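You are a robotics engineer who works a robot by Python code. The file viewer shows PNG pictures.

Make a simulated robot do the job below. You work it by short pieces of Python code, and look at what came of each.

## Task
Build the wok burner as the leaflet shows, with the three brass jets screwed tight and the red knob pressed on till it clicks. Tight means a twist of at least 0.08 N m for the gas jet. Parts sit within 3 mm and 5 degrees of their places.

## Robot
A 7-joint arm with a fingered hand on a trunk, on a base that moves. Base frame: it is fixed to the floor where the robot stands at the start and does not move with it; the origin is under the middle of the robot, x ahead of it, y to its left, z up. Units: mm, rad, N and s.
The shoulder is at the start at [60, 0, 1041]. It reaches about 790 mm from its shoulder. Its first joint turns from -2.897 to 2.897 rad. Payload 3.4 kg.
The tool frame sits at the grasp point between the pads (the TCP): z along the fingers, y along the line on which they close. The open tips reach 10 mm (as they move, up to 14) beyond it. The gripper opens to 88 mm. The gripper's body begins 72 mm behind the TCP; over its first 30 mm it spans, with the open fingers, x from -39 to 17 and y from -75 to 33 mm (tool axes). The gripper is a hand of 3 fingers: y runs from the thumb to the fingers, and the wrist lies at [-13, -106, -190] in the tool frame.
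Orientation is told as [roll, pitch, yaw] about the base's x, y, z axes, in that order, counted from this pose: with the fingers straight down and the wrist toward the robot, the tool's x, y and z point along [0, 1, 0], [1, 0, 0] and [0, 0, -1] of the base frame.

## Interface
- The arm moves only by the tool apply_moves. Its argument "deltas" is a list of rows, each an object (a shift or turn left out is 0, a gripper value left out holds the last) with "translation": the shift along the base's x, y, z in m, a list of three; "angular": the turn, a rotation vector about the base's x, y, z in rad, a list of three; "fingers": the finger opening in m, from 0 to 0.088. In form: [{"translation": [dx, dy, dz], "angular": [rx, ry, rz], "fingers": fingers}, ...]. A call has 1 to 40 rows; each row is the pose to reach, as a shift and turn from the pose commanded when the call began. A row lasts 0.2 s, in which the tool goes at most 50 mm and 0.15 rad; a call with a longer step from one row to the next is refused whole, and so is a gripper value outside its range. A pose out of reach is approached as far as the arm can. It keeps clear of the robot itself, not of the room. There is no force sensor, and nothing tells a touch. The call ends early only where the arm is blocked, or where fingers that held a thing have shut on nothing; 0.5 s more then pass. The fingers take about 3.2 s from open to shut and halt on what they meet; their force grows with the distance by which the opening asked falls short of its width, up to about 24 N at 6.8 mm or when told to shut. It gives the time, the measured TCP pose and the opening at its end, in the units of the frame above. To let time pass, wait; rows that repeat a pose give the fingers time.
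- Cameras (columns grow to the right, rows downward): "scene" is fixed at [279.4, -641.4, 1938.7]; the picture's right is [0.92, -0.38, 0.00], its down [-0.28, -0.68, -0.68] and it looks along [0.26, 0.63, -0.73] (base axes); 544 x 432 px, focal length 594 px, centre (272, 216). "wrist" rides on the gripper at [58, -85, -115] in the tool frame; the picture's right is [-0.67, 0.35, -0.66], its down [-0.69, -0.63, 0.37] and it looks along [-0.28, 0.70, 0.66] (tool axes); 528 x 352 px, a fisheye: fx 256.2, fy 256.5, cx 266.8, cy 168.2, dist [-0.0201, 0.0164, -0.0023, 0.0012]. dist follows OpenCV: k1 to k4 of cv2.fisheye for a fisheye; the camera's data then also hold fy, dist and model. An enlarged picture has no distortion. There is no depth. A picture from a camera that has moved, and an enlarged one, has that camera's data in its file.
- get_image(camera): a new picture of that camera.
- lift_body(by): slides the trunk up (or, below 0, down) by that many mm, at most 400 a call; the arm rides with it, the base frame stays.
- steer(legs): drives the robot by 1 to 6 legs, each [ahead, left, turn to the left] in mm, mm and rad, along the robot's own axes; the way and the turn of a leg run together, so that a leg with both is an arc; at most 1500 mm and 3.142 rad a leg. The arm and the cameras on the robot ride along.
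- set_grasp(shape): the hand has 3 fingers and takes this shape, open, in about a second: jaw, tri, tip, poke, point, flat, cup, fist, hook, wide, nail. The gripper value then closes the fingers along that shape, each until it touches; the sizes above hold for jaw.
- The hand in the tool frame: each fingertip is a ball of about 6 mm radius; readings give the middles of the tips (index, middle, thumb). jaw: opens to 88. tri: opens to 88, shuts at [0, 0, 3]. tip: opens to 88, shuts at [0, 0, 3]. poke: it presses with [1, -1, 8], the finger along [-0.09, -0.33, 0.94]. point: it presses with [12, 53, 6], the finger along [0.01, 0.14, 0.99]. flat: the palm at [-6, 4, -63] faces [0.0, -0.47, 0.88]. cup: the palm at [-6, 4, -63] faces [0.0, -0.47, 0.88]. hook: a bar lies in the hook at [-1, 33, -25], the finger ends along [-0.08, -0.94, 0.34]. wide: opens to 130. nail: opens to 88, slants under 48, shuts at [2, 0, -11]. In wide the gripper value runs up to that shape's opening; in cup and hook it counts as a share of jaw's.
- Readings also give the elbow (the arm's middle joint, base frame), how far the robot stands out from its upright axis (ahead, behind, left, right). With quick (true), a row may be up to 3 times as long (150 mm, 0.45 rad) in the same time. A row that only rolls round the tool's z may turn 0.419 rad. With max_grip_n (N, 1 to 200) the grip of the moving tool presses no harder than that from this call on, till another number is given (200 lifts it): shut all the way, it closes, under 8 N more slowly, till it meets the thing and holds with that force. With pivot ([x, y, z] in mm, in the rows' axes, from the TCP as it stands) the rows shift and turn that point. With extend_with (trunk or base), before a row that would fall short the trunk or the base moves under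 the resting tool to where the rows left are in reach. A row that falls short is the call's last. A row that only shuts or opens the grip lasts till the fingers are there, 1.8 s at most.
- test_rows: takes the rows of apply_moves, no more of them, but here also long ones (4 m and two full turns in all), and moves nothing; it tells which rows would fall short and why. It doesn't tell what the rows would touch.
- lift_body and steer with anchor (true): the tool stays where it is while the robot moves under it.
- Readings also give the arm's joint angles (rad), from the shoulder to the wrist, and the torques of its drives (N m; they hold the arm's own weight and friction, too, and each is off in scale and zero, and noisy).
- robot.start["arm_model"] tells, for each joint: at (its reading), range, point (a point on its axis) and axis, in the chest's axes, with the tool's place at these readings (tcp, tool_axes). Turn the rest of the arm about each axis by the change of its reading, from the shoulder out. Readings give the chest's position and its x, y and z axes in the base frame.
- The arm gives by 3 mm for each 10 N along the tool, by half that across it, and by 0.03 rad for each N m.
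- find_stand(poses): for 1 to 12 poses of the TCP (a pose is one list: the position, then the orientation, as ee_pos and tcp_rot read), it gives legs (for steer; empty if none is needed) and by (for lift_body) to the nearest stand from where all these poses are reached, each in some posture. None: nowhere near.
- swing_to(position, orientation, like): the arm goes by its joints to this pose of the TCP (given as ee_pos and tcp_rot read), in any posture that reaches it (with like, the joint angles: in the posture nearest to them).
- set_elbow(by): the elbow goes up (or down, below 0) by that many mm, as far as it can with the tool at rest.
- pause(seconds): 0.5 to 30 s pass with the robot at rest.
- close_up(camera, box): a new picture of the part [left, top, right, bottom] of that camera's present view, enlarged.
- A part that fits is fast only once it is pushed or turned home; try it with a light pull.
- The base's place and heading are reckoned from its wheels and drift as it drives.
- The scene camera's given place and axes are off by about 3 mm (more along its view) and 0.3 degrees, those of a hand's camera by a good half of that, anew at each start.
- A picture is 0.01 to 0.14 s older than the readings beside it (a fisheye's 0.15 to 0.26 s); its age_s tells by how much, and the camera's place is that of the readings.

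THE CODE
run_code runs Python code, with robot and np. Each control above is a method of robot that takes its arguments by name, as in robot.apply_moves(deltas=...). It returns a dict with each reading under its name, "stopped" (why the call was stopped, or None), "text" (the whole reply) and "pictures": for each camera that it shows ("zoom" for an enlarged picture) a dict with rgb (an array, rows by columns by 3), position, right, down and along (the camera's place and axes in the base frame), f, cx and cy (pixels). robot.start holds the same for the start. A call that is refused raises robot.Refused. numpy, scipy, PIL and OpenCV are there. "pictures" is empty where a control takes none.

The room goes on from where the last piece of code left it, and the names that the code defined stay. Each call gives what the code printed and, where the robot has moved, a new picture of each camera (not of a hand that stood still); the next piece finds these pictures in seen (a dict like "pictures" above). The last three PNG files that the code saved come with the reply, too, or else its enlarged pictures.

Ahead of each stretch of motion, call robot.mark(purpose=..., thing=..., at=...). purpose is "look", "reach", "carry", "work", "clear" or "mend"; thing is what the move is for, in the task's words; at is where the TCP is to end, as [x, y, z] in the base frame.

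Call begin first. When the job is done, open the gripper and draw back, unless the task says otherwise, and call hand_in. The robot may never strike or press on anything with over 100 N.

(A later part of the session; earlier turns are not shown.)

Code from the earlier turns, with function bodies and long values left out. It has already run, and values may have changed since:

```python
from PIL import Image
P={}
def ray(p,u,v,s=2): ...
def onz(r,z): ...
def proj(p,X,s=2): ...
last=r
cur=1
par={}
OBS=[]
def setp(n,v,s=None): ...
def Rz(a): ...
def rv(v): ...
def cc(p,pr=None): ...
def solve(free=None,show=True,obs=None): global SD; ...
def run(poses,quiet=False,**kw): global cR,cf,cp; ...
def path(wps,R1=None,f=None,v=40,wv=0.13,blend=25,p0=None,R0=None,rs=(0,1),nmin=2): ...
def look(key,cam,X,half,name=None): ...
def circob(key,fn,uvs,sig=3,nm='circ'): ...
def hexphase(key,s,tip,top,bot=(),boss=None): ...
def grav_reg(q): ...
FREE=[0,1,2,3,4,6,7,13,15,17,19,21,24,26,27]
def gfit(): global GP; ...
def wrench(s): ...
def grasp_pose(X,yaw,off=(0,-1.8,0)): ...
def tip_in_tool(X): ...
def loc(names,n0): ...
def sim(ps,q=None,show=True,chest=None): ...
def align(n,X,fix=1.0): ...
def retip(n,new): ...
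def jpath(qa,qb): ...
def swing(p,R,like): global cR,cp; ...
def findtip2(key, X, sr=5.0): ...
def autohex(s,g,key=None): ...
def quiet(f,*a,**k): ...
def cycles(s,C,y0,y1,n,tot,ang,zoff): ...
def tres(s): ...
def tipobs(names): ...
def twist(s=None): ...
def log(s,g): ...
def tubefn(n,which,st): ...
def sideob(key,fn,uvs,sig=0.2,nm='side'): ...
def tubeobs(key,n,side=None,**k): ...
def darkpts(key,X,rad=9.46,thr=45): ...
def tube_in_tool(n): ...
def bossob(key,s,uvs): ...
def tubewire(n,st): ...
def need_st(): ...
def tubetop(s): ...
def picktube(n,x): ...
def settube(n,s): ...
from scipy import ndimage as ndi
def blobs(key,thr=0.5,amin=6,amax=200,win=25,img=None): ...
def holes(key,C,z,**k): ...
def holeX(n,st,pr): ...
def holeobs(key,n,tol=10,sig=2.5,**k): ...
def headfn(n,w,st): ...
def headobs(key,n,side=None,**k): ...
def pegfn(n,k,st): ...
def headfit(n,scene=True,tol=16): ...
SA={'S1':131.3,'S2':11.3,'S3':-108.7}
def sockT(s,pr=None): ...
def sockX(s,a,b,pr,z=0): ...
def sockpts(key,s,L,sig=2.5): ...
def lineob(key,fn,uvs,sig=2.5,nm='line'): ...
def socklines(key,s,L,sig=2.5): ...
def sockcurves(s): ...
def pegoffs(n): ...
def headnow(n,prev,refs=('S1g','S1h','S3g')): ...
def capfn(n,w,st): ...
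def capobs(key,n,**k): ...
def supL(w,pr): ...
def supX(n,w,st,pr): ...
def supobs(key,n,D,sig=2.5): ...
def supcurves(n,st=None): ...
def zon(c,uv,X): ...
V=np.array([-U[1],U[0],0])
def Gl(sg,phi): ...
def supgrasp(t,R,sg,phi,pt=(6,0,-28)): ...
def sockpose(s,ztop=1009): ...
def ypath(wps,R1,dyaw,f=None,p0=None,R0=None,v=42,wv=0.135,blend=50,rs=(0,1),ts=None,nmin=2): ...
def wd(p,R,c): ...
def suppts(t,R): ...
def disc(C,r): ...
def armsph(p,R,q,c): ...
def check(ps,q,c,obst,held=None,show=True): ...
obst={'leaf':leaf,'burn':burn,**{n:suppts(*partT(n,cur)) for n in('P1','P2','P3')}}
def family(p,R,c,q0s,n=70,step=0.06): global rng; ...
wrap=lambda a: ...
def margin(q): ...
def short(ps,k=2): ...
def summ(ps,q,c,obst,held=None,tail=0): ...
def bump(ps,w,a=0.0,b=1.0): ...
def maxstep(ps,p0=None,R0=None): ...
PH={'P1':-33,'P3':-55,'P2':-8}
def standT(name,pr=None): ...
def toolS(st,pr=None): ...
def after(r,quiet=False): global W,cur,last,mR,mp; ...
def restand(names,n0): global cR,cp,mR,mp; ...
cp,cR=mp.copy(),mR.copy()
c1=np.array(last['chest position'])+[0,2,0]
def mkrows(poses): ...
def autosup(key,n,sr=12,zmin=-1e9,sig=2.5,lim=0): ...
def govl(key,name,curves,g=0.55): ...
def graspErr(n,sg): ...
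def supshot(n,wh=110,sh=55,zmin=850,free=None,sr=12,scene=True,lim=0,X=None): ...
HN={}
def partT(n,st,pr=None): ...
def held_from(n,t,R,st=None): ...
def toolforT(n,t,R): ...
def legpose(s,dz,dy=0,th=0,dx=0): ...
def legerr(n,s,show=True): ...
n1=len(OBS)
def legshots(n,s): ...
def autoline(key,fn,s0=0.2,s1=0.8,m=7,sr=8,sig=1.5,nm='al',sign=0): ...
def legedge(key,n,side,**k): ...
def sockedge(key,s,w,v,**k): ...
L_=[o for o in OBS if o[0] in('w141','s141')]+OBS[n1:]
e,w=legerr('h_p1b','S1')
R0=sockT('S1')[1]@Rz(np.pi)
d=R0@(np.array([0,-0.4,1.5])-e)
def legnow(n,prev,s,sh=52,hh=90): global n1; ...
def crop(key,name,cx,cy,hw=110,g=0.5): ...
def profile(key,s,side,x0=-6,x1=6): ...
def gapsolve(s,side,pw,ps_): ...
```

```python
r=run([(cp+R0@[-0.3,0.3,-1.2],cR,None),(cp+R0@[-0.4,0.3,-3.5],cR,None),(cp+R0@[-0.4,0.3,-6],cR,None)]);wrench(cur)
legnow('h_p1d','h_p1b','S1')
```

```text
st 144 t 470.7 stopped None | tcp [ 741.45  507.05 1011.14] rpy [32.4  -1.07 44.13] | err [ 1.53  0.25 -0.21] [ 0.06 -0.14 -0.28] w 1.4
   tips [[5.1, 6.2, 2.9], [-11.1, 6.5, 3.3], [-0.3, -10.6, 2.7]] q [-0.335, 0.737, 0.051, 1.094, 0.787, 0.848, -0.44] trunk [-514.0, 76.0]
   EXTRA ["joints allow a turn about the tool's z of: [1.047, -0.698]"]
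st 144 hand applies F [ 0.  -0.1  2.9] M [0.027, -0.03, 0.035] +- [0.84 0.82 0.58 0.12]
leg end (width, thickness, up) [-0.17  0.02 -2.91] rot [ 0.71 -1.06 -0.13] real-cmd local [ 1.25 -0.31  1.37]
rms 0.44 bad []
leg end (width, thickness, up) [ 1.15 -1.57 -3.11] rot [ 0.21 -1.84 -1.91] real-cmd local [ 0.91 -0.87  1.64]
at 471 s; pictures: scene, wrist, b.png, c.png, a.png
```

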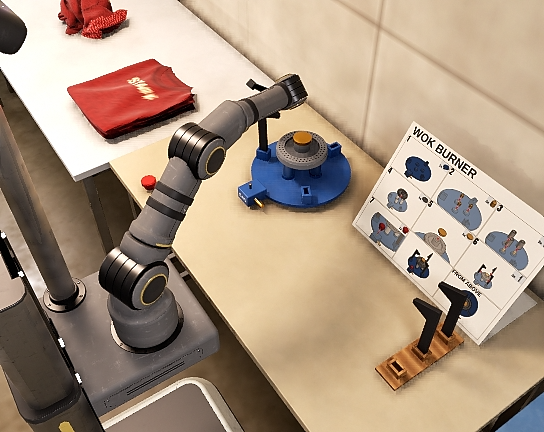

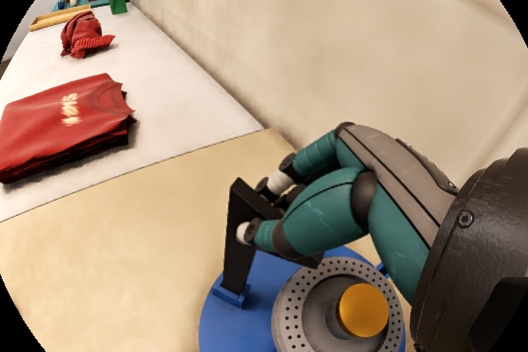

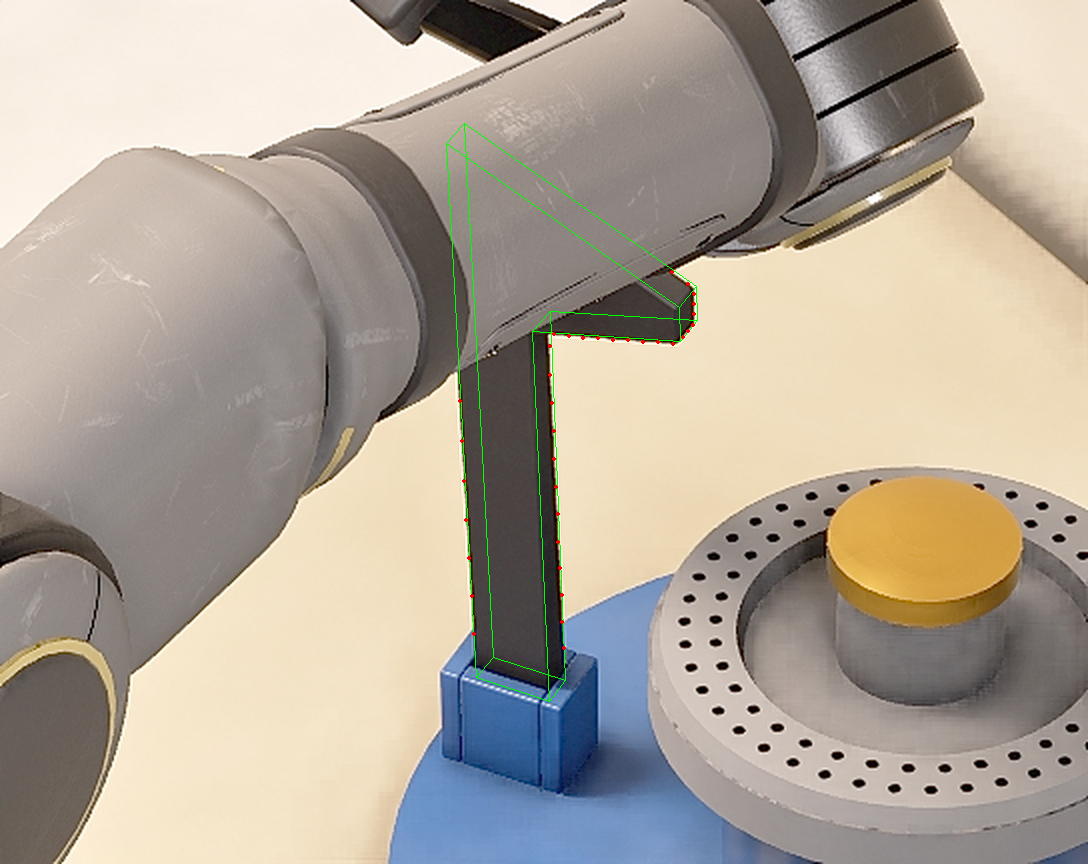

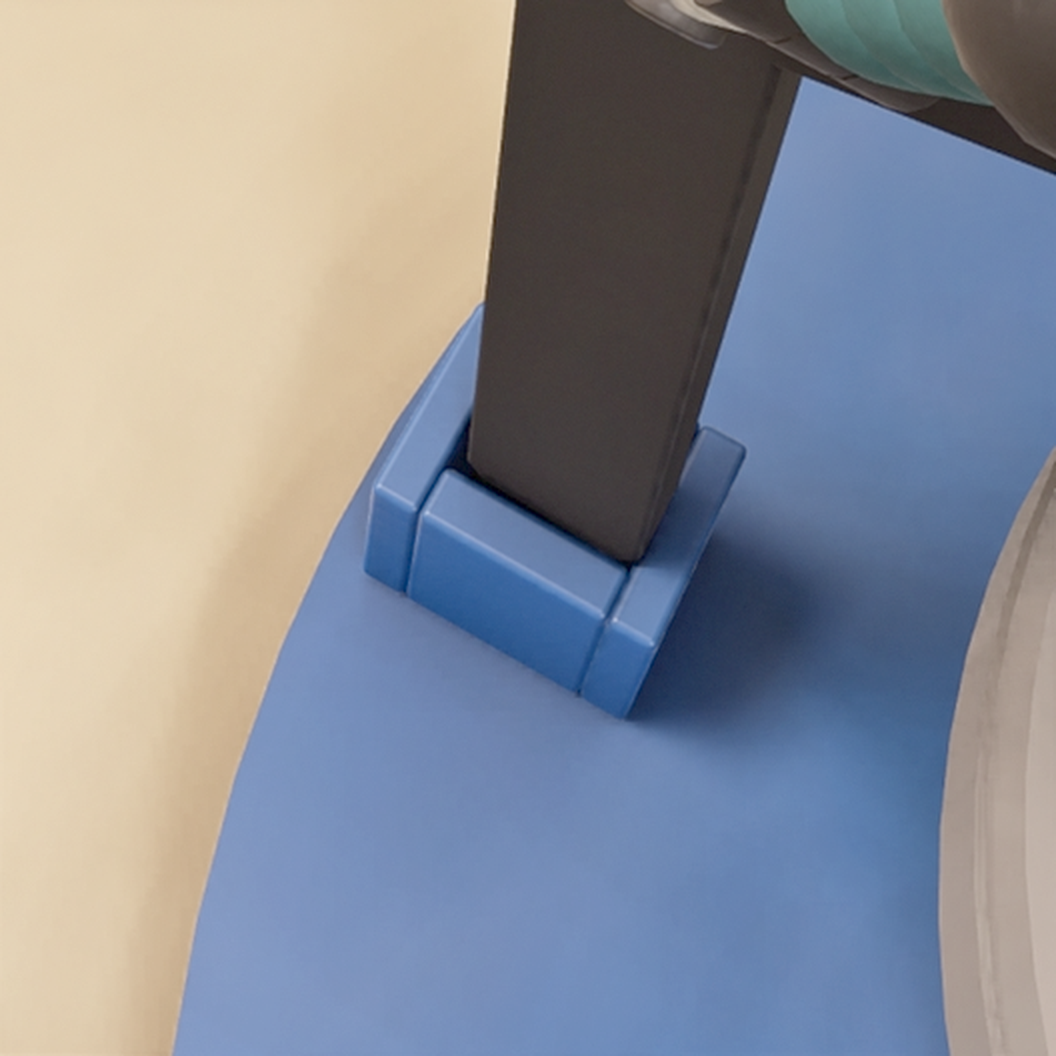

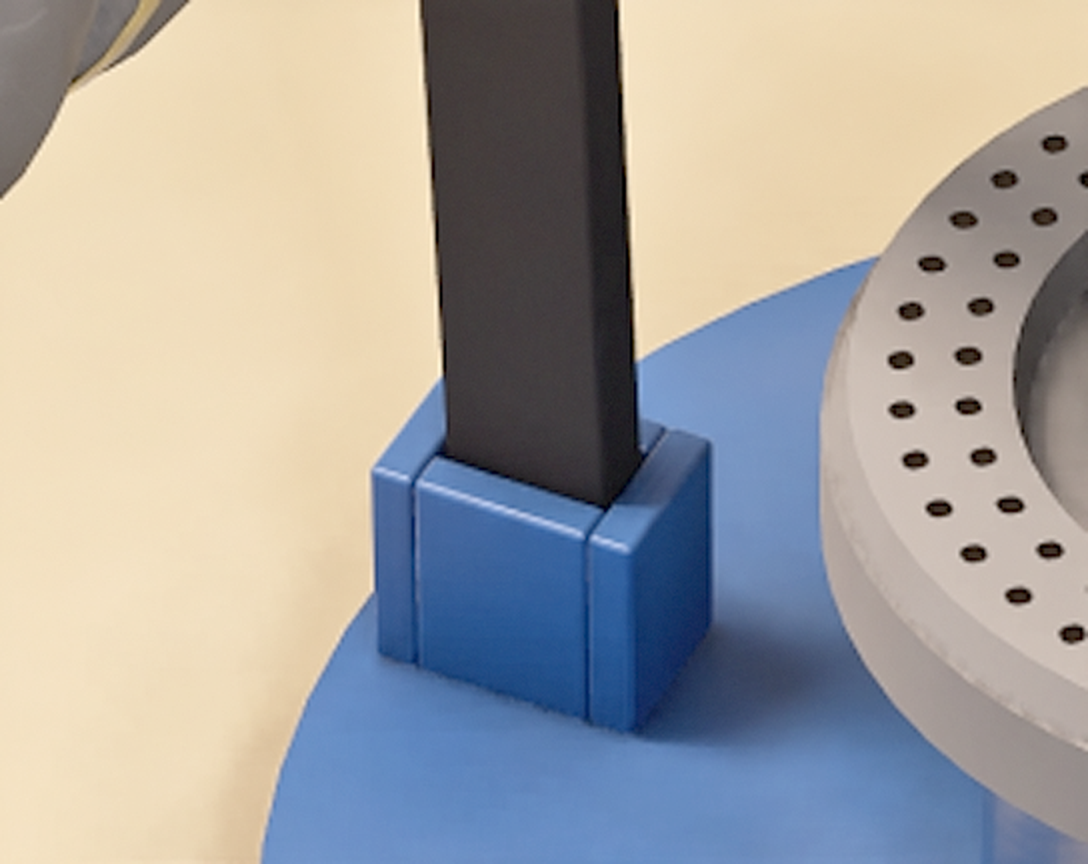

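```python
def sinkleg(n,s,extra=0.8):
    e,w=legerr(n,s,False);R0=sockT(s)[1]@Rz(np.pi);t,R=partT(n,cur);top=R0.T@(t-R[:,2]*28-sockT(s)[0])
    d=R0@np.array([-top[0],-top[1],-30-e[2]-extra])
    r=run(path([cp+d*[1,1,0.3],cp+d],rv(-R0@np.radians(w)*0.7)@cR,nmin=6,blend=5,rs=(0,0.4)));wrench(cur);return r
sinkleg('h_p1d','S1')
legnow('h_p1e','h_p1d','S1')
```

```text
st 145 t 472.5 stopped None | tcp [744.53 503.66 984.51] rpy [33.52 -0.94 45.69] | err [ 0.9  -1.95  0.85] [-0.11 -0.21 -0.04] w 1.4
   tips [[5.1, 6.2, 2.9], [-11.1, 6.5, 3.3], [-0.3, -10.6, 2.7]] q [-0.33, 0.796, 0.031, 1.089, 0.866, 0.855, -0.536] trunk [-514.0, 76.0]
   EXTRA ["joints allow a turn about the tool's z of: [1.047, -0.698]"]
st 145 hand applies F [-0.1 -0.1  0.4] M [-0.024, 0.006, 0.047] +- [0.84 0.81 0.6  0.12]
leg end (width, thickness, up) [  1.05  -0.64 -30.55] rot [-0.05 -0.6  -0.41] real-cmd local [ 0.58 -1.24  1.83]
rms 0.5 bad []
leg end (width, thickness, up) [  0.79  -0.67 -30.48] rot [-0.08 -0.52 -0.69] real-cmd local [ 0.61 -1.2   1.68]
at 472 s; pictures: scene, wrist, b.png, c.png, a.png
```

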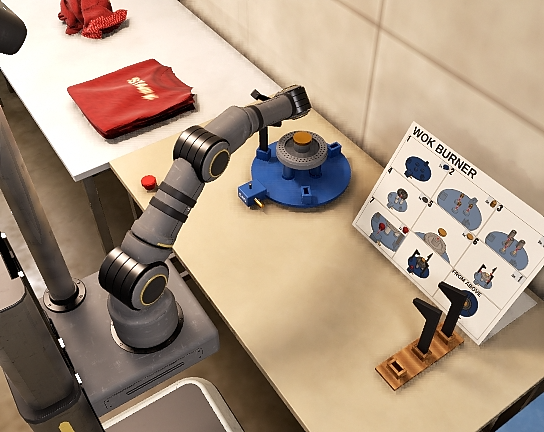

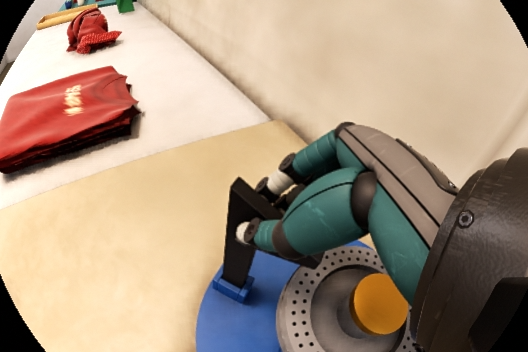

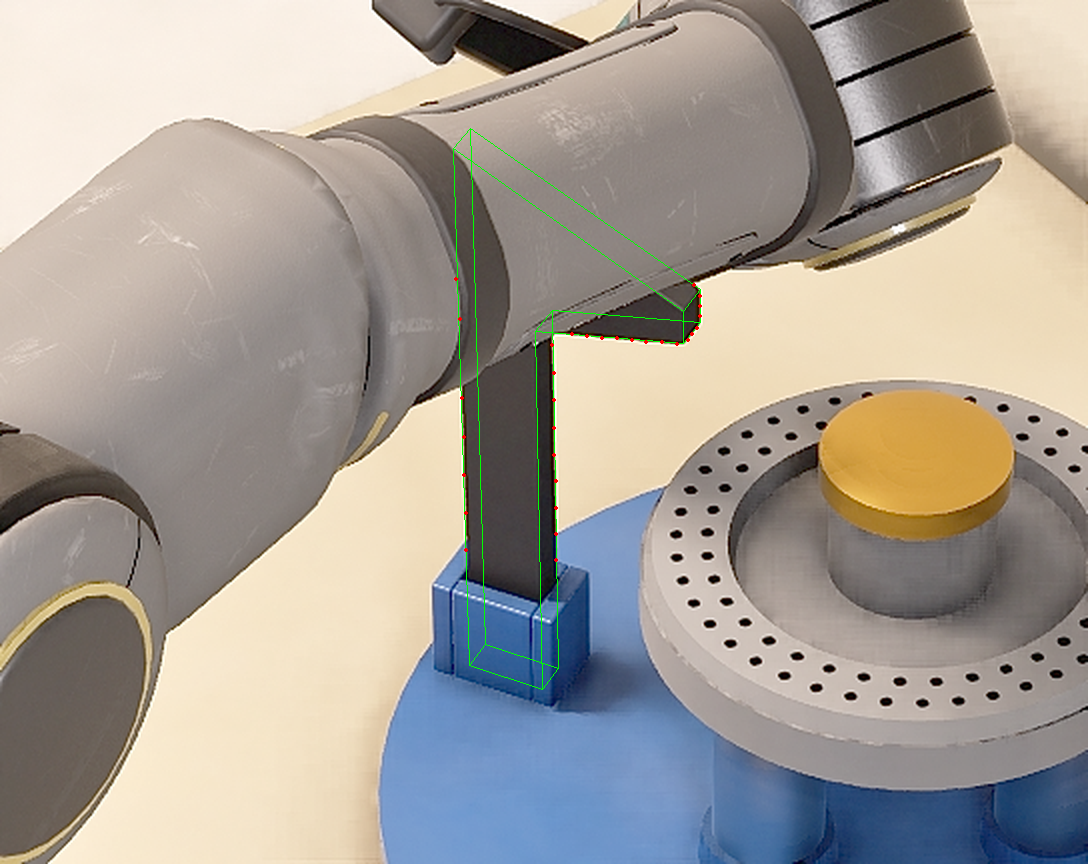

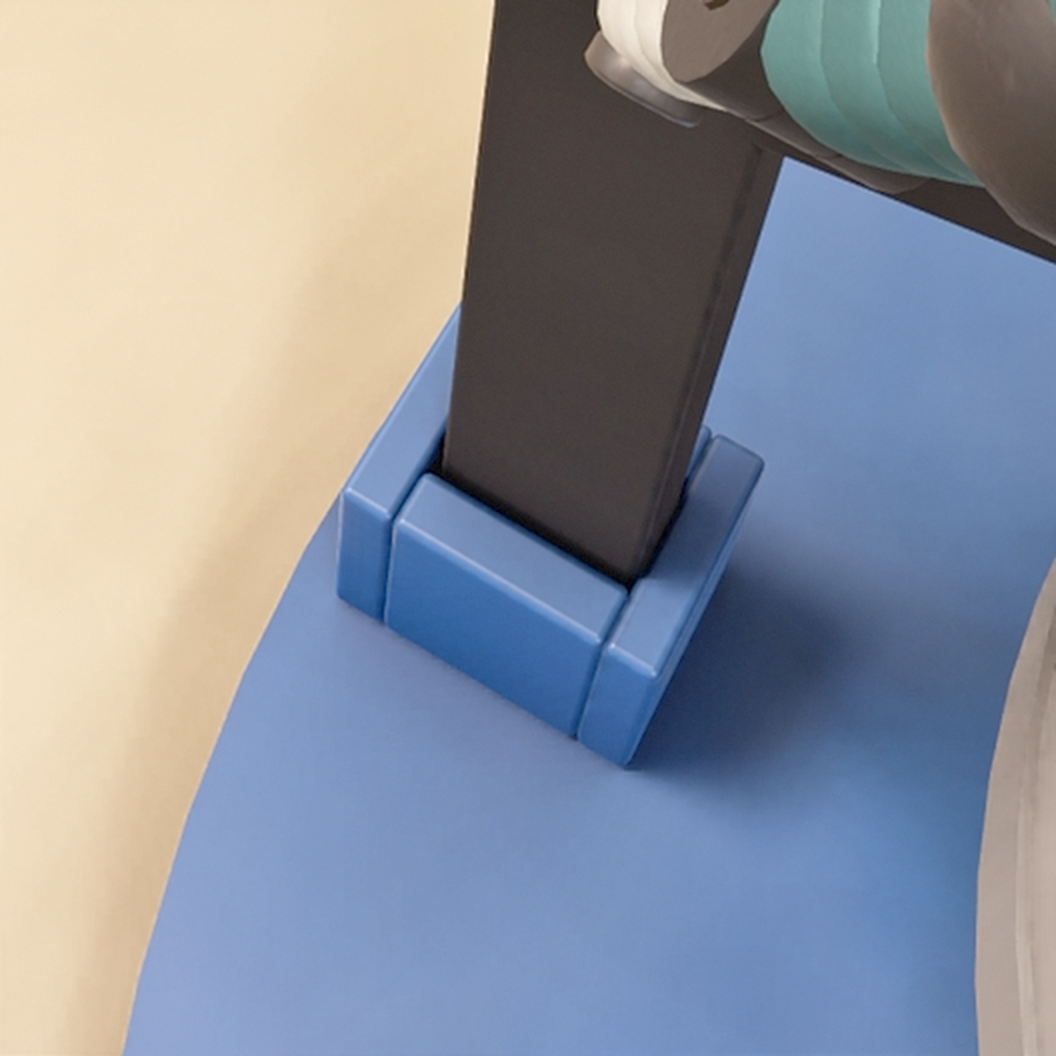

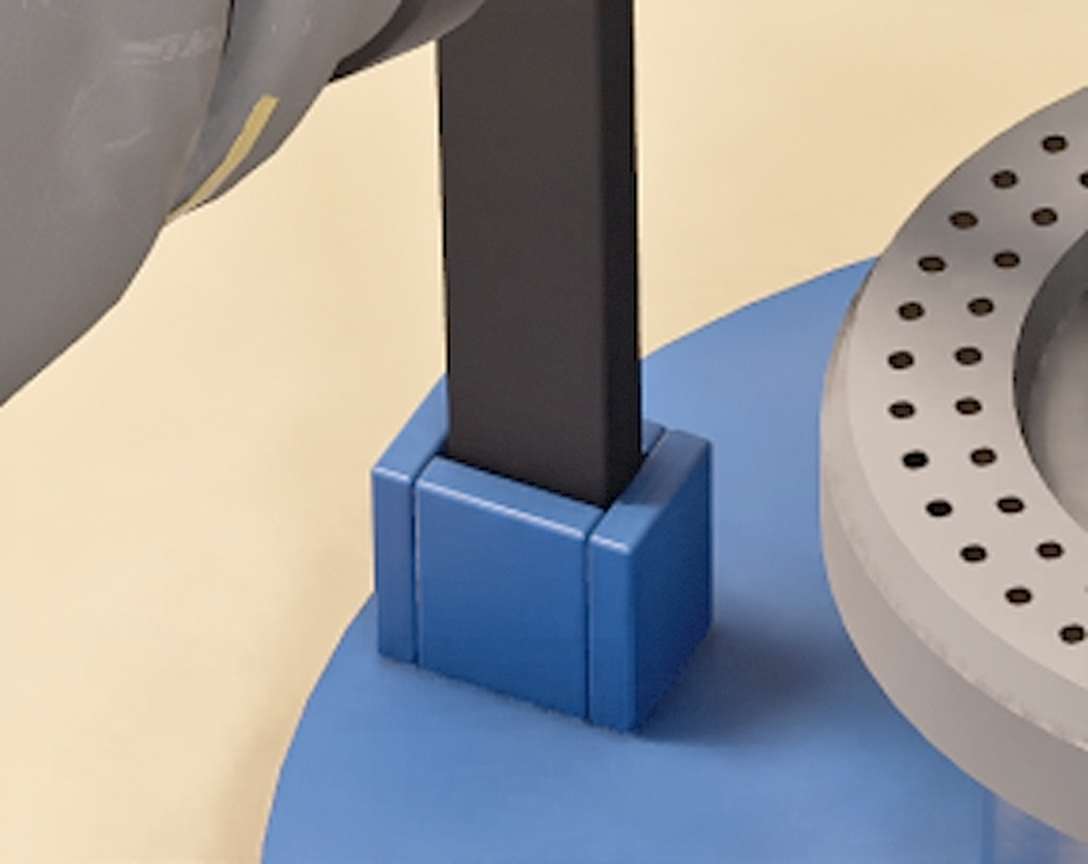

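```python
PH['P3']=-54
t,R=partT('h_p1e',cur);setp('Q1',np.r_[t,0,0,np.radians(SA['S1']+180)],[5,5,5,0.05,0.05,0.08])
ob2={k:v for k,v in obst.items() if k!='P1'};ob2['S1']=suppts(t,R)
g,G=supgrasp(*partT('P3',cur),1,PH['P3']);pre=g-50*G[:,2]
p1=cp+[0,0,0.5];p2=p1-45*cR[:,2]
psA=[(p1,cR,34)]*2+path([p2],p0=p1,f=34,nmin=3)
psB=ypath([p1-85*cR[:,2],pre-70*G[:,2]+[0,0,10],pre],G,-34,p0=p2,rs=(0.05,0.85),f=34)
q3=summ(psA+psB+path([g],G,p0=pre,R0=G),np.array(last['joint angles']),c1,ob2)
g2,G2=supgrasp(*sockpose('S2',1009+42),1,PH['P3'])
psC=bump(ypath([g+[0,0,60],[850,150,1075],g2+[0,0,50],g2],G2,90,p0=g,R0=G,rs=(0.08,0.85),wv=0.12),V*0.3,0.12,0.85)
summ(psC,q3,c1,{k:v for k,v in ob2.items() if k!='P3'},(obst['P3']-g)@G,2)
txt=robot.test_rows(deltas=mkrows(psB+[(g,G,None)]+psC[::-2][::-1]+[(g2-[0,0,42],G2,None)]))['text'];print(txt)
assert 'every row' in txt
robot.mark(purpose="clear",thing="first pan support",at=[float(x) for x in p2])
r=run(psA);FREE.append(cur)
robot.mark(purpose="reach",thing="second pan support",at=[float(x) for x in g])
r=run(psB);FREE.append(cur)
supshot('P3',free=['n%d'%cur],sh=62,sr=16)
k='s%d_q1'%cur;look(k,'scene',par['Q1'][:3]+[20,-20,-80],52);n0=len(OBS);autosup(k,'Q1',8,zmin=875);loc(['Q1'],n0);govl(k,'a.png',supcurves('Q1'));legerr('Q1','S1')
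graspErr('P3',1)
```

```text
rows 24 err 0.001 wd 438 546 maxdq 0.16 
   qmin [-0.59  0.3  -1.    0.88 -0.53  0.01 -0.53] qmax [-0.12  0.83  0.03  1.65  0.86  1.06 -0.02] end [-0.12  0.77 -0.77  1.53 -0.49  0.01 -0.09] 
   {'burn': (66, 5, 0), 'P2': (37, 6, 23), 'P3': (20, 7, 23), 'S1': (25, 7, 0)}
 rows 19 err 0.001 wd 451 550 maxdq 0.18 
   qmin [-0.09  0.29 -0.73  0.83 -0.57  0.05 -1.93] qmax [ 0.35  0.99  0.74  1.59  0.18  0.57 -0.12] end [ 0.03  0.99  0.68  0.87  0.09  0.45 -1.91] 
   {'leaf/part': (52, 0), 'burn/part': (26, 15), 'P2': (47, 6, 0), 'P2/part': (61, 0)}
every row is in reach
fingertips at the last pose, as now bent (base frame): [[914.0, 447.0, 976.0], [923.0, 448.0, 989.0], [921.0, 431.0, 981.0]]
st 146 t 475.1 stopped None | tcp [ 762.31  485.89 1021.42] rpy [33.42 -0.97 45.68] | err [ 1.17 -1.87 -0.15] [-0.17 -0.31 -0.05] w 34.3
   tips [[5.4, 23.3, 2.3], [-9.1, 23.2, 3.3], [-0.3, -23.9, 2.6]] q [-0.298, 0.799, 0.003, 0.962, 0.827, 0.977, -0.463] trunk [-514.0, 76.0]
   EXTRA ["joints allow a turn about the tool's z of: [1.047, -0.524]"]
st 147 t 479.7 stopped None | tcp [ 871.71 -110.14  995.89] rpy [-54.09   0.22  11.53] | err [-0.23  2.88 -1.05] [-0.03 -0.04  0.12] w 34.3
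   tips [[5.4, 23.3, 2.3], [-9.1, 23.2, 3.3], [-0.3, -23.9, 2.6]] q [-0.291, 0.686, -0.866, 1.607, -0.506, 0.079, -0.054] trunk [-514.0, 76.0]
   EXTRA ["joints allow a turn about the tool's z of: [2.094, -1.222]"]
rms 1.31 bad [('w147', 'P3ob+ot+', 4.0)]
rms 0.36 bad []
[41, 53] P3 [ 881.05 -161.77  994.8 ] [ -0.1    0.25 101.41]
rms 0.42 bad []
leg end (width, thickness, up) [ -1.49   2.87 -32.77] rot [0.13 0.25 0.06] real-cmd local [-2.13 -1.82 -1.82]
to go (tool axes) [-1.99  2.68 49.68] [-0.05  0.05  0.03] real-cmd [-2.78  0.4  -1.82]
at 480 s; pictures: scene, wrist, c.png, b.png, a.png
```

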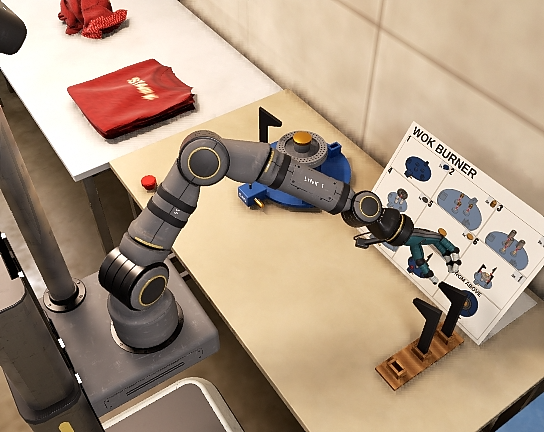

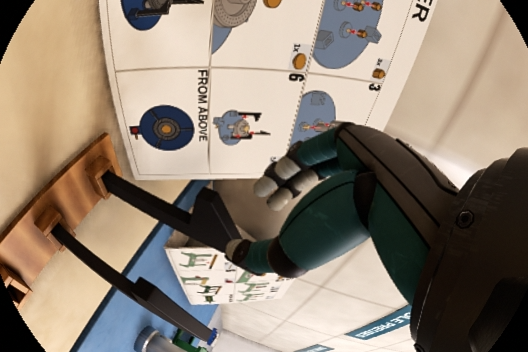

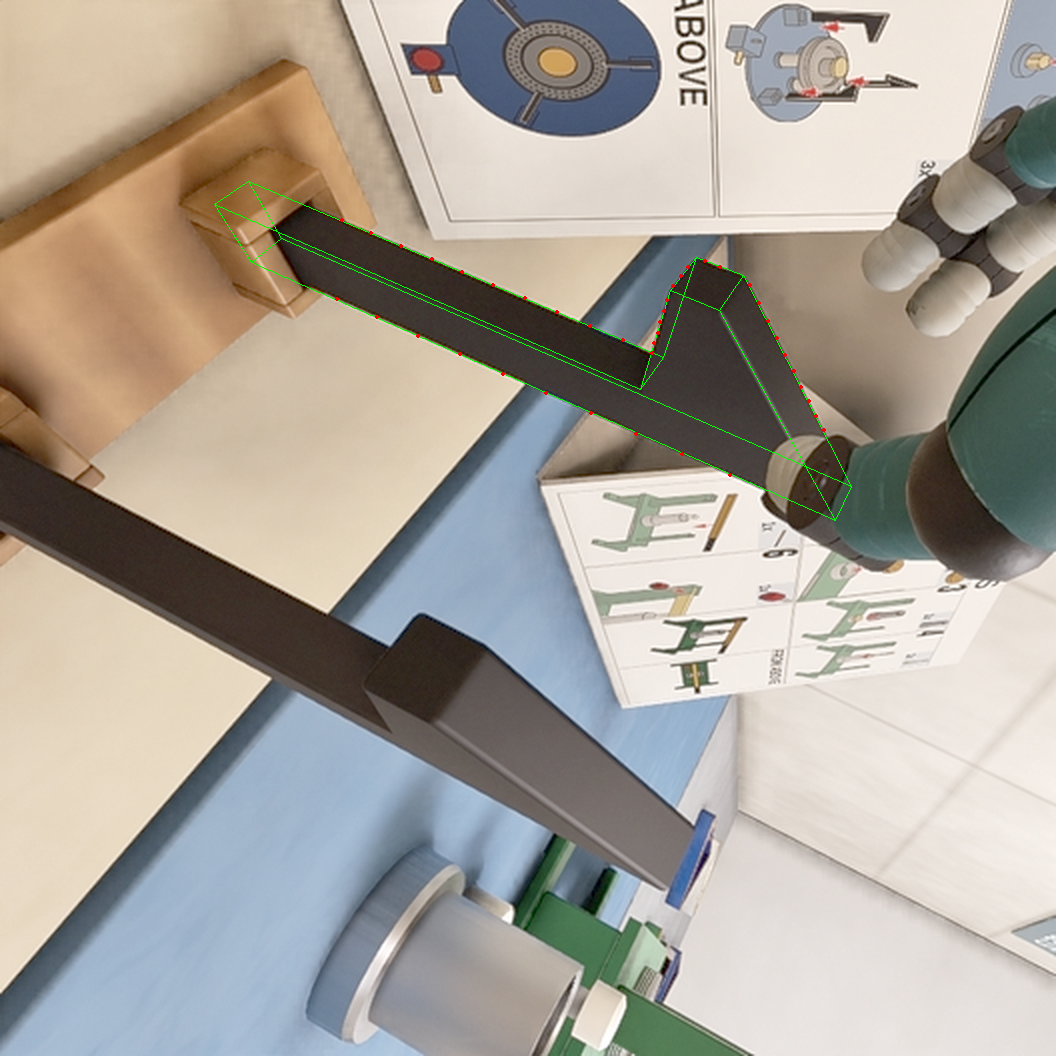

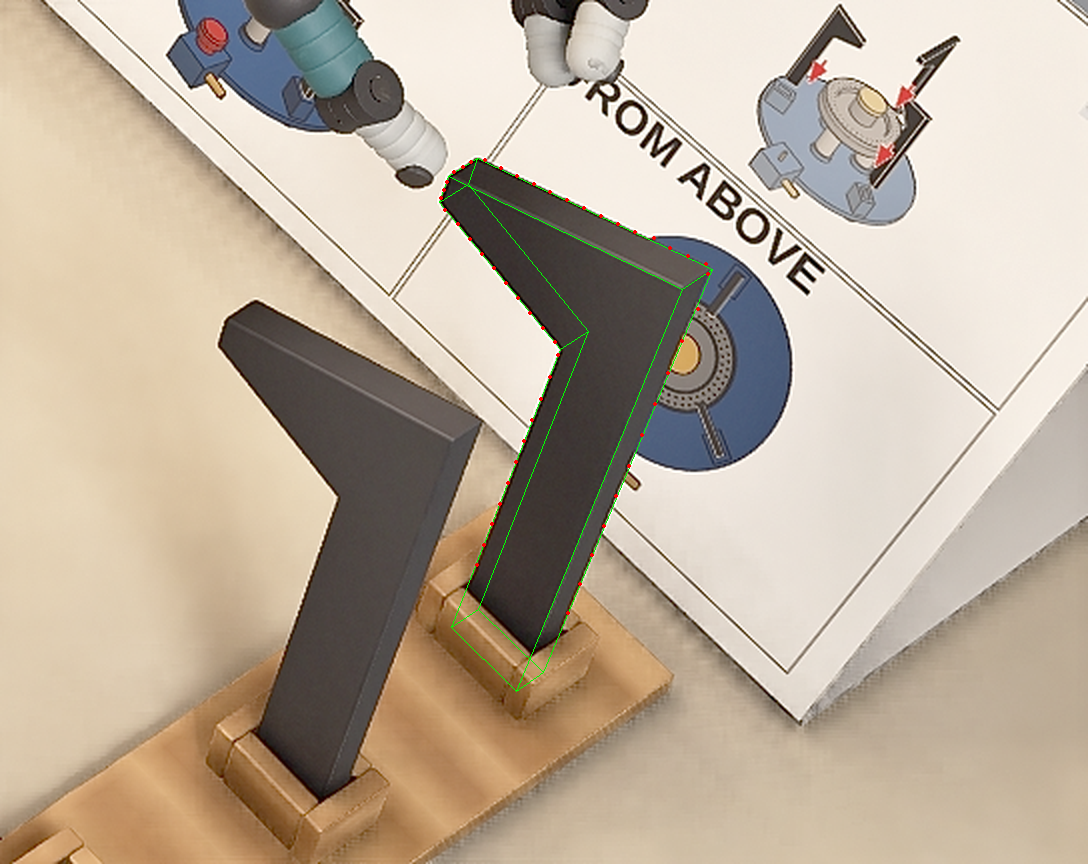

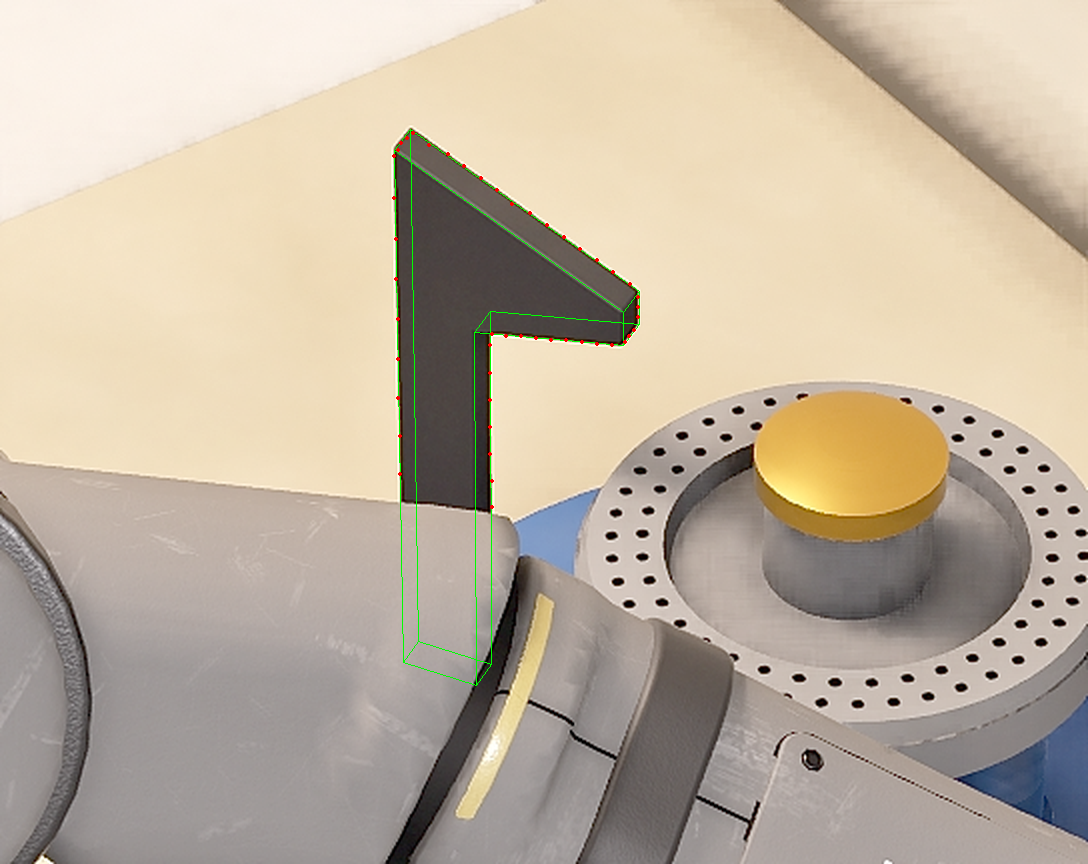

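```python
n0=len(OBS);autosup('w147','P3',6,850);autosup('w147','P2',12,850);loc(['n147'],n0)
d,Q=graspErr('P3',1)
r=run(path([cp+d],nmin=5));FREE.append(cur)
par['n%d'%cur][:]=par['n147']
n0=supshot('P3',free=['n%d'%cur],scene=False,sr=14)
d,Q=graspErr('P3',1)
assert np.linalg.norm(d)<3.5
r=run([(cp+(0.7*d if np.linalg.norm(d)>1.2 else 0),cR,0)],max_grip_n=12)
if r['gripper_width']>8: r=run([(cp,cR,0)])
gfit();wrench(cur)
setp('P3b',par['P3'],[2,2,0.5,0.05,0.05,0.08]);par['n%d'%cur][:]=par['n148']
supshot('P3b',free=['n%d'%cur,'P3b'],sh=62)
```

```text
rms 0.53 bad []
to go (tool axes) [-1.83  2.63 49.49] [0.08 0.05 0.04] real-cmd [-2.79  0.14 -1.81]
st 148 t 481.2 stopped None | tcp [ 882.1  -152.49  969.16] rpy [-53.96   0.26  11.51] | err [-0.51  0.37 -0.23] [0.08 0.01 0.1 ] w 34.3
   tips [[5.4, 23.3, 2.3], [-9.1, 23.2, 3.3], [-0.3, -23.9, 2.6]] q [-0.094, 0.766, -0.752, 1.515, -0.51, 0.012, -0.082] trunk [-514.0, 76.0]
   EXTRA ["joints allow a turn about the tool's z of: [1.92, -1.222]"]
rms 1.05 bad [('w148', 'P3tb+tb-', 3.2)]
rms 0.4 bad []
[38] P3 [ 881.05 -161.77  994.8 ] [ -0.1    0.25 101.41]
to go (tool axes) [ 2.32 -0.11  0.07] [-0.06 -0.02  0.07] real-cmd [-2.42 -1.12  0.11]
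st 149 t 482.0 stopped None | tcp [ 882.   -151.48  967.94] rpy [-54.09   0.13  11.43] | err [-0.34  0.5  -0.11] [-0.02 -0.14  0.02] w 18.9
   tips [[5.1, 13.7, 2.3], [-8.7, 13.8, 3.2], [0.3, -16.0, 2.6]] q [-0.099, 0.771, -0.756, 1.517, -0.508, 0.01, -0.08] trunk [-514.0, 76.0]
   EXTRA ["joints allow a turn about the tool's z of: [1.92, -1.222]"]
st 150 t 483.1 stopped None | tcp [ 881.98 -151.8   967.82] rpy [-54.09   0.14  11.42] | err [-0.37  0.18 -0.23] [-0.02 -0.13  0.01] w 6.1
   tips [[5.5, 6.9, 2.7], [-8.9, 6.8, 3.9], [1.1, -10.3, 2.3]] q [-0.099, 0.771, -0.756, 1.517, -0.508, 0.01, -0.08] trunk [-514.0, 76.0]
   EXTRA ["joints allow a turn about the tool's z of: [1.92, -1.222]"]
res [0.244, 0.391, 0.152, 0.176, 0.045, 0.079, 0.032]
st 150 hand applies F [-0.5  0.5  0.5] M [0.005, -0.001, -0.025] +- [1.55 0.96 0.91 0.16]
rms 0.65 bad [('s150', 'P3btt+tt-', 2.1)]
rms 0.48 bad [('s150', 'P3btt+tb+', 1.8)]
[38, 35] P3b [ 881.58 -160.87  994.54] [ -0.04  -0.09 101.14]
at 483 s; pictures: scene, wrist, c.png, b.png
```

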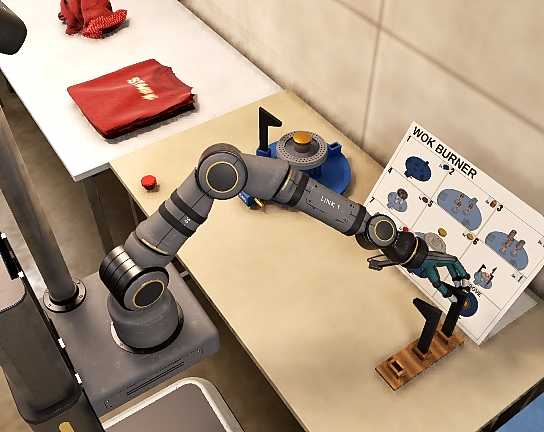

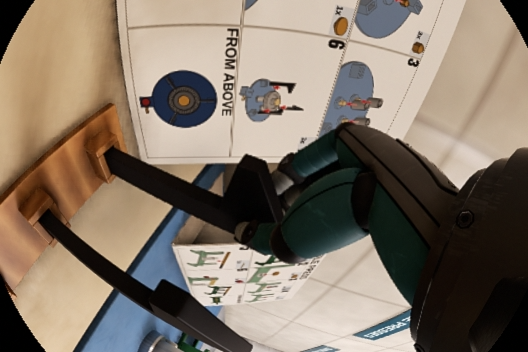

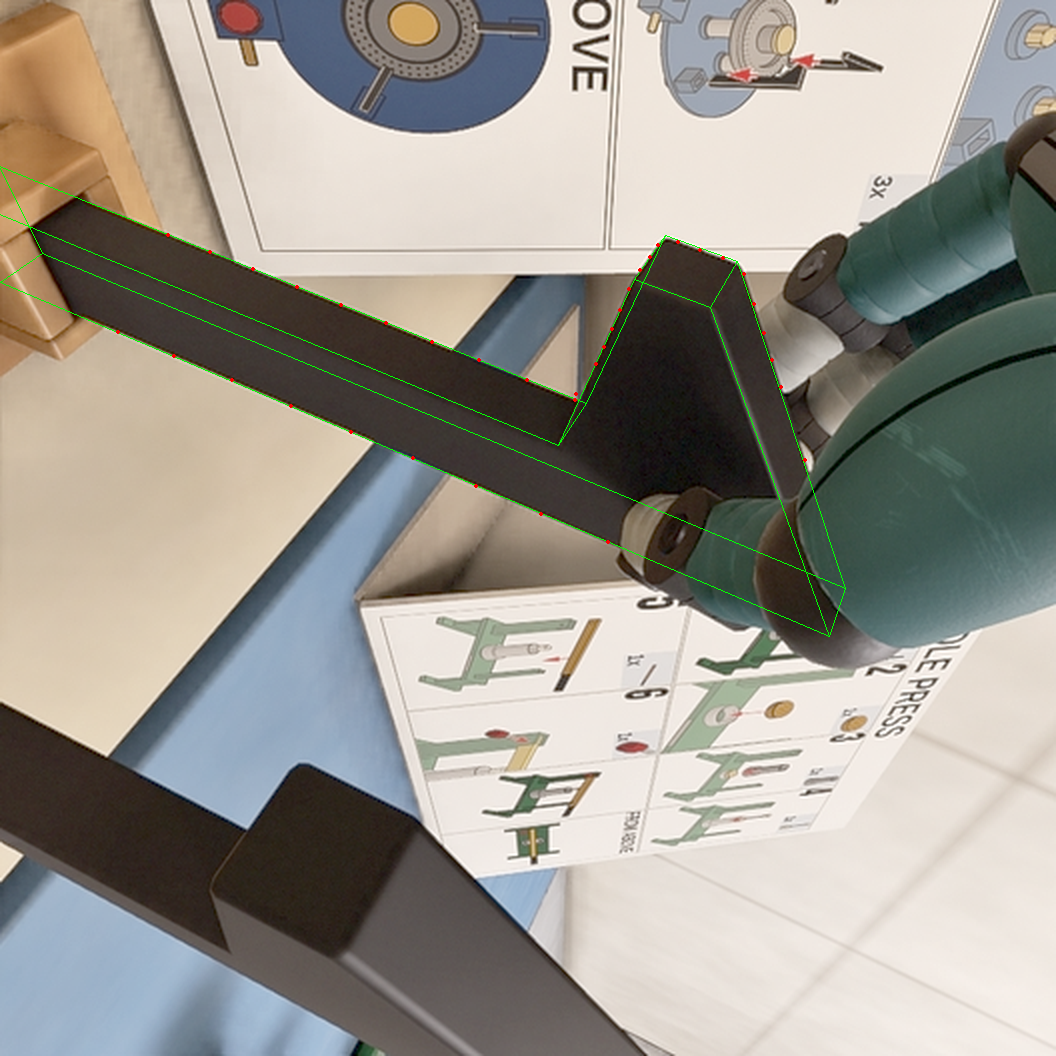

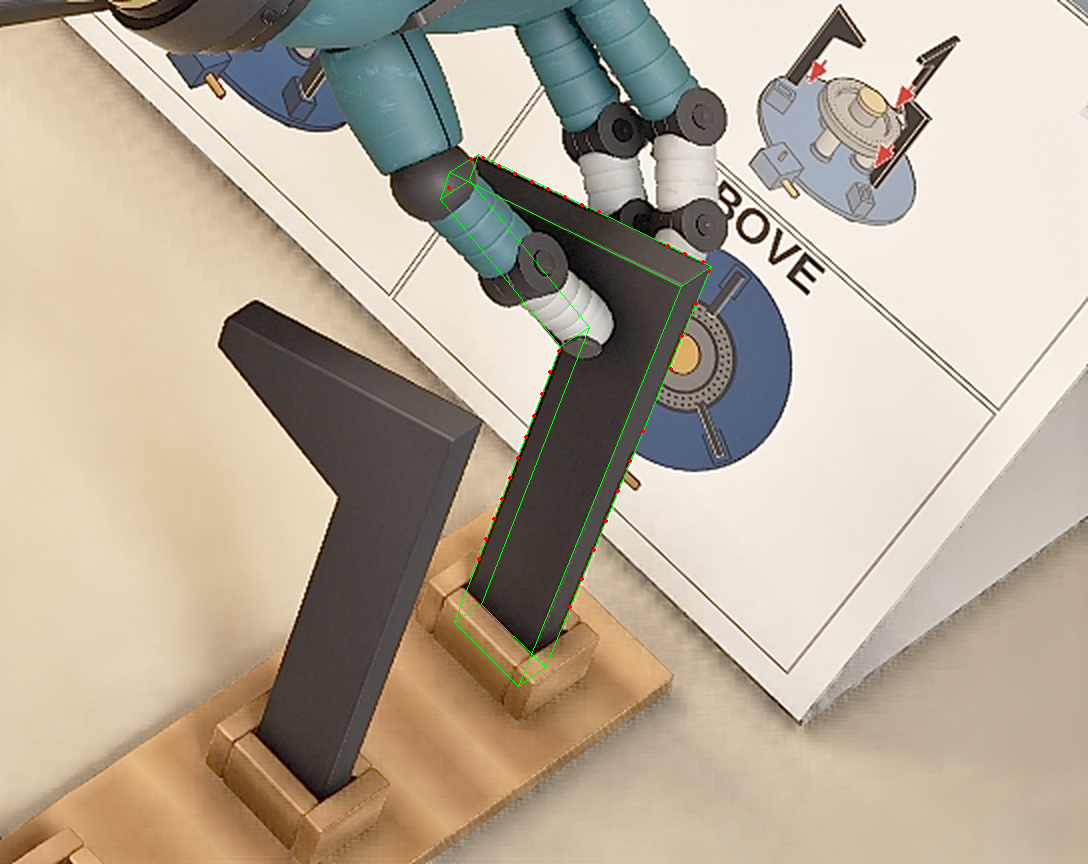

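```python
HN['h_p3']=Gl(1,PH['P3']).T
held_from('h_p3',*partT('P3b',cur));print(par['h_p3'][:3],np.degrees(par['h_p3'][3:]));x0=par['h_p3'].copy()
g2,G2=supgrasp(*sockpose('S2'),1,PH['P3'])
robot.mark(purpose="carry",thing="second pan support",at=[float(x) for x in g2])
r=run(path([cp+[0,0,36]],nmin=5));wrench(cur);par['n%d'%cur][:]=par['n150']
supshot('h_p3',free=['n%d'%cur,'h_p3'],wh=130,sh=62,zmin=0,sr=16,lim=4)
assert abs(par['h_p3']-x0)[:3].max()<3 and abs(par['h_p3']-x0)[3:].max()<0.08 and r['gripper_width']>0.5
g2,G2=toolforT('h_p3',*legpose('S2',14));ob2.pop('P3',None)
t,R=partT('h_p3',cur);tt,RR=toolS(cur);held=(suppts(t,R)-tt)@RR
ps=bump(ypath([cp+[-3,12,32],[850,150,1078],g2+[2,-8,50],g2],G2,90,rs=(0.06,0.85),wv=0.12,v=38),V*0.22,0.08,0.85)
summ(ps,np.array(last['joint angles']),c1,ob2,held,2);print(maxstep(ps))
txt=robot.test_rows(deltas=mkrows(ps))['text'];print(txt)
assert 'every row' in txt
r=run(ps);wrench(cur)
setp('h_p3b',par['h_p3'],[3,3,3,0.09,0.09,0.09])
k='w%d_h'%cur;look(k,'wrist',par['head2'][:3]+[30,0,-15],90);n1=len(OBS)
try: holeobs(k,'head2',tol=16,amin=5,thr=0.55);loc(['n%d'%cur],n1)
except Exception as ex: print(ex)
supshot('h_p3b',free=['h_p3b'],wh=130,sh=52,zmin=0,sr=16,lim=4);loc(['n%d'%cur,'h_p3b'],n1);legerr('h_p3b','S2')
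legshots('h_p3b','S2')
```

```text
[-7.36  1.6  27.11] [-0.23 -0.03 -0.24]
st 151 t 484.5 stopped None | tcp [ 883.67 -153.76 1003.57] rpy [-54.09   0.3   11.55] | err [ 1.33 -1.78 -0.48] [-0.05  0.03  0.14] w 4.2
   tips [[3.9, 7.1, 3.2], [-8.9, 6.8, 3.9], [0.2, -11.0, 2.2]] q [-0.024, 0.667, -0.646, 1.477, -0.543, 0.11, -0.152] trunk [-514.0, 76.0]
   EXTRA ["joints allow a turn about the tool's z of: [1.92, -1.047]"]
st 151 hand applies F [-1.1  0.4  3.8] M [-0.002, 0.014, 0.052] +- [1.54 0.9  0.82 0.16]
rms 1.71 bad [('w151', 'h_p3tb-ap-', 3.2), ('s151', 'h_p3tb+ap+', 5.3), ('s151', 'h_p3ob-ot-', 2.7)]
rms 0.41 bad []
[40, 37] h_p3 [-5.41  3.07 27.15] [-1.93  1.45 -4.72]
 rows 20 err 0.001 wd 444 567 maxdq 0.23 
   qmin [-0.09  0.25 -0.64  0.58 -0.57  0.15 -1.99] qmax [ 0.38  1.06  0.71  1.62  0.23  0.75 -0.16] end [-0.02  1.06  0.65  0.67  0.12  0.64 -1.98] 
   {'leaf/part': (54, 12), 'burn/part': (30, 16), 'P2/part': (62, 0)}
(np.float64(35.8), 0.1226467842098053)
every row is in reach
fingertips at the last pose, as now bent (base frame): [[917.0, 449.0, 1021.0], [924.0, 451.0, 1032.0], [922.0, 431.0, 1025.0]]
st 152 t 489.7 stopped None | tcp [ 920.08  447.55 1027.57] rpy [-52.56   2.15 105.99] | err [3.39 1.38 1.04] [-0.21 -0.07 -0.05] w 4.4
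   tips [[3.8, 6.5, 2.9], [-8.9, 8.4, 4.8], [-1.0, -9.7, 1.8]] q [-0.021, 1.077, 0.66, 0.644, 0.094, 0.649, -1.967] trunk [-514.0, 76.0]
   EXTRA ["joints allow a turn about the tool's z of: [2.618, 0.0]"]
st 152 hand applies F [-0.3 -0.   3. ] M [0.019, -0.021, 0.043] +- [1.23 0.87 0.53 0.14]
w152_h 121 matched 43 mean [8.75 1.36] sd [2.32 1.3 ]
rms 0.17 bad []
rms 1.61 bad [('w152', 'h_p3bob+ot+', 2.3), ('s152', 'h_p3btt-tb-', 2.3), ('s152', 'h_p3btb+ap+', 4.0), ('s152', 'h_p3btb+tb-', 2.5)]
rms 0.64 bad [('s152', 'h_p3btt-tb-', 2.0), ('s152', 'h_p3btb+tb-', 1.9)]
[41, 31] h_p3b [-5.99  1.74 27.23] [ 0.67  0.47 -1.32]
rms 0.45 bad [('s152', 'h_p3btt-tb-', 2.0), ('s152', 'h_p3btb+tb-', 1.9)]
leg end (width, thickness, up) [-2.08  7.27 13.9 ] rot [ 2.84 -0.75  3.22] real-cmd local [-3.53  0.36 -0.38]
at 490 s; pictures: scene, wrist, b.png, c.png, a.png
```

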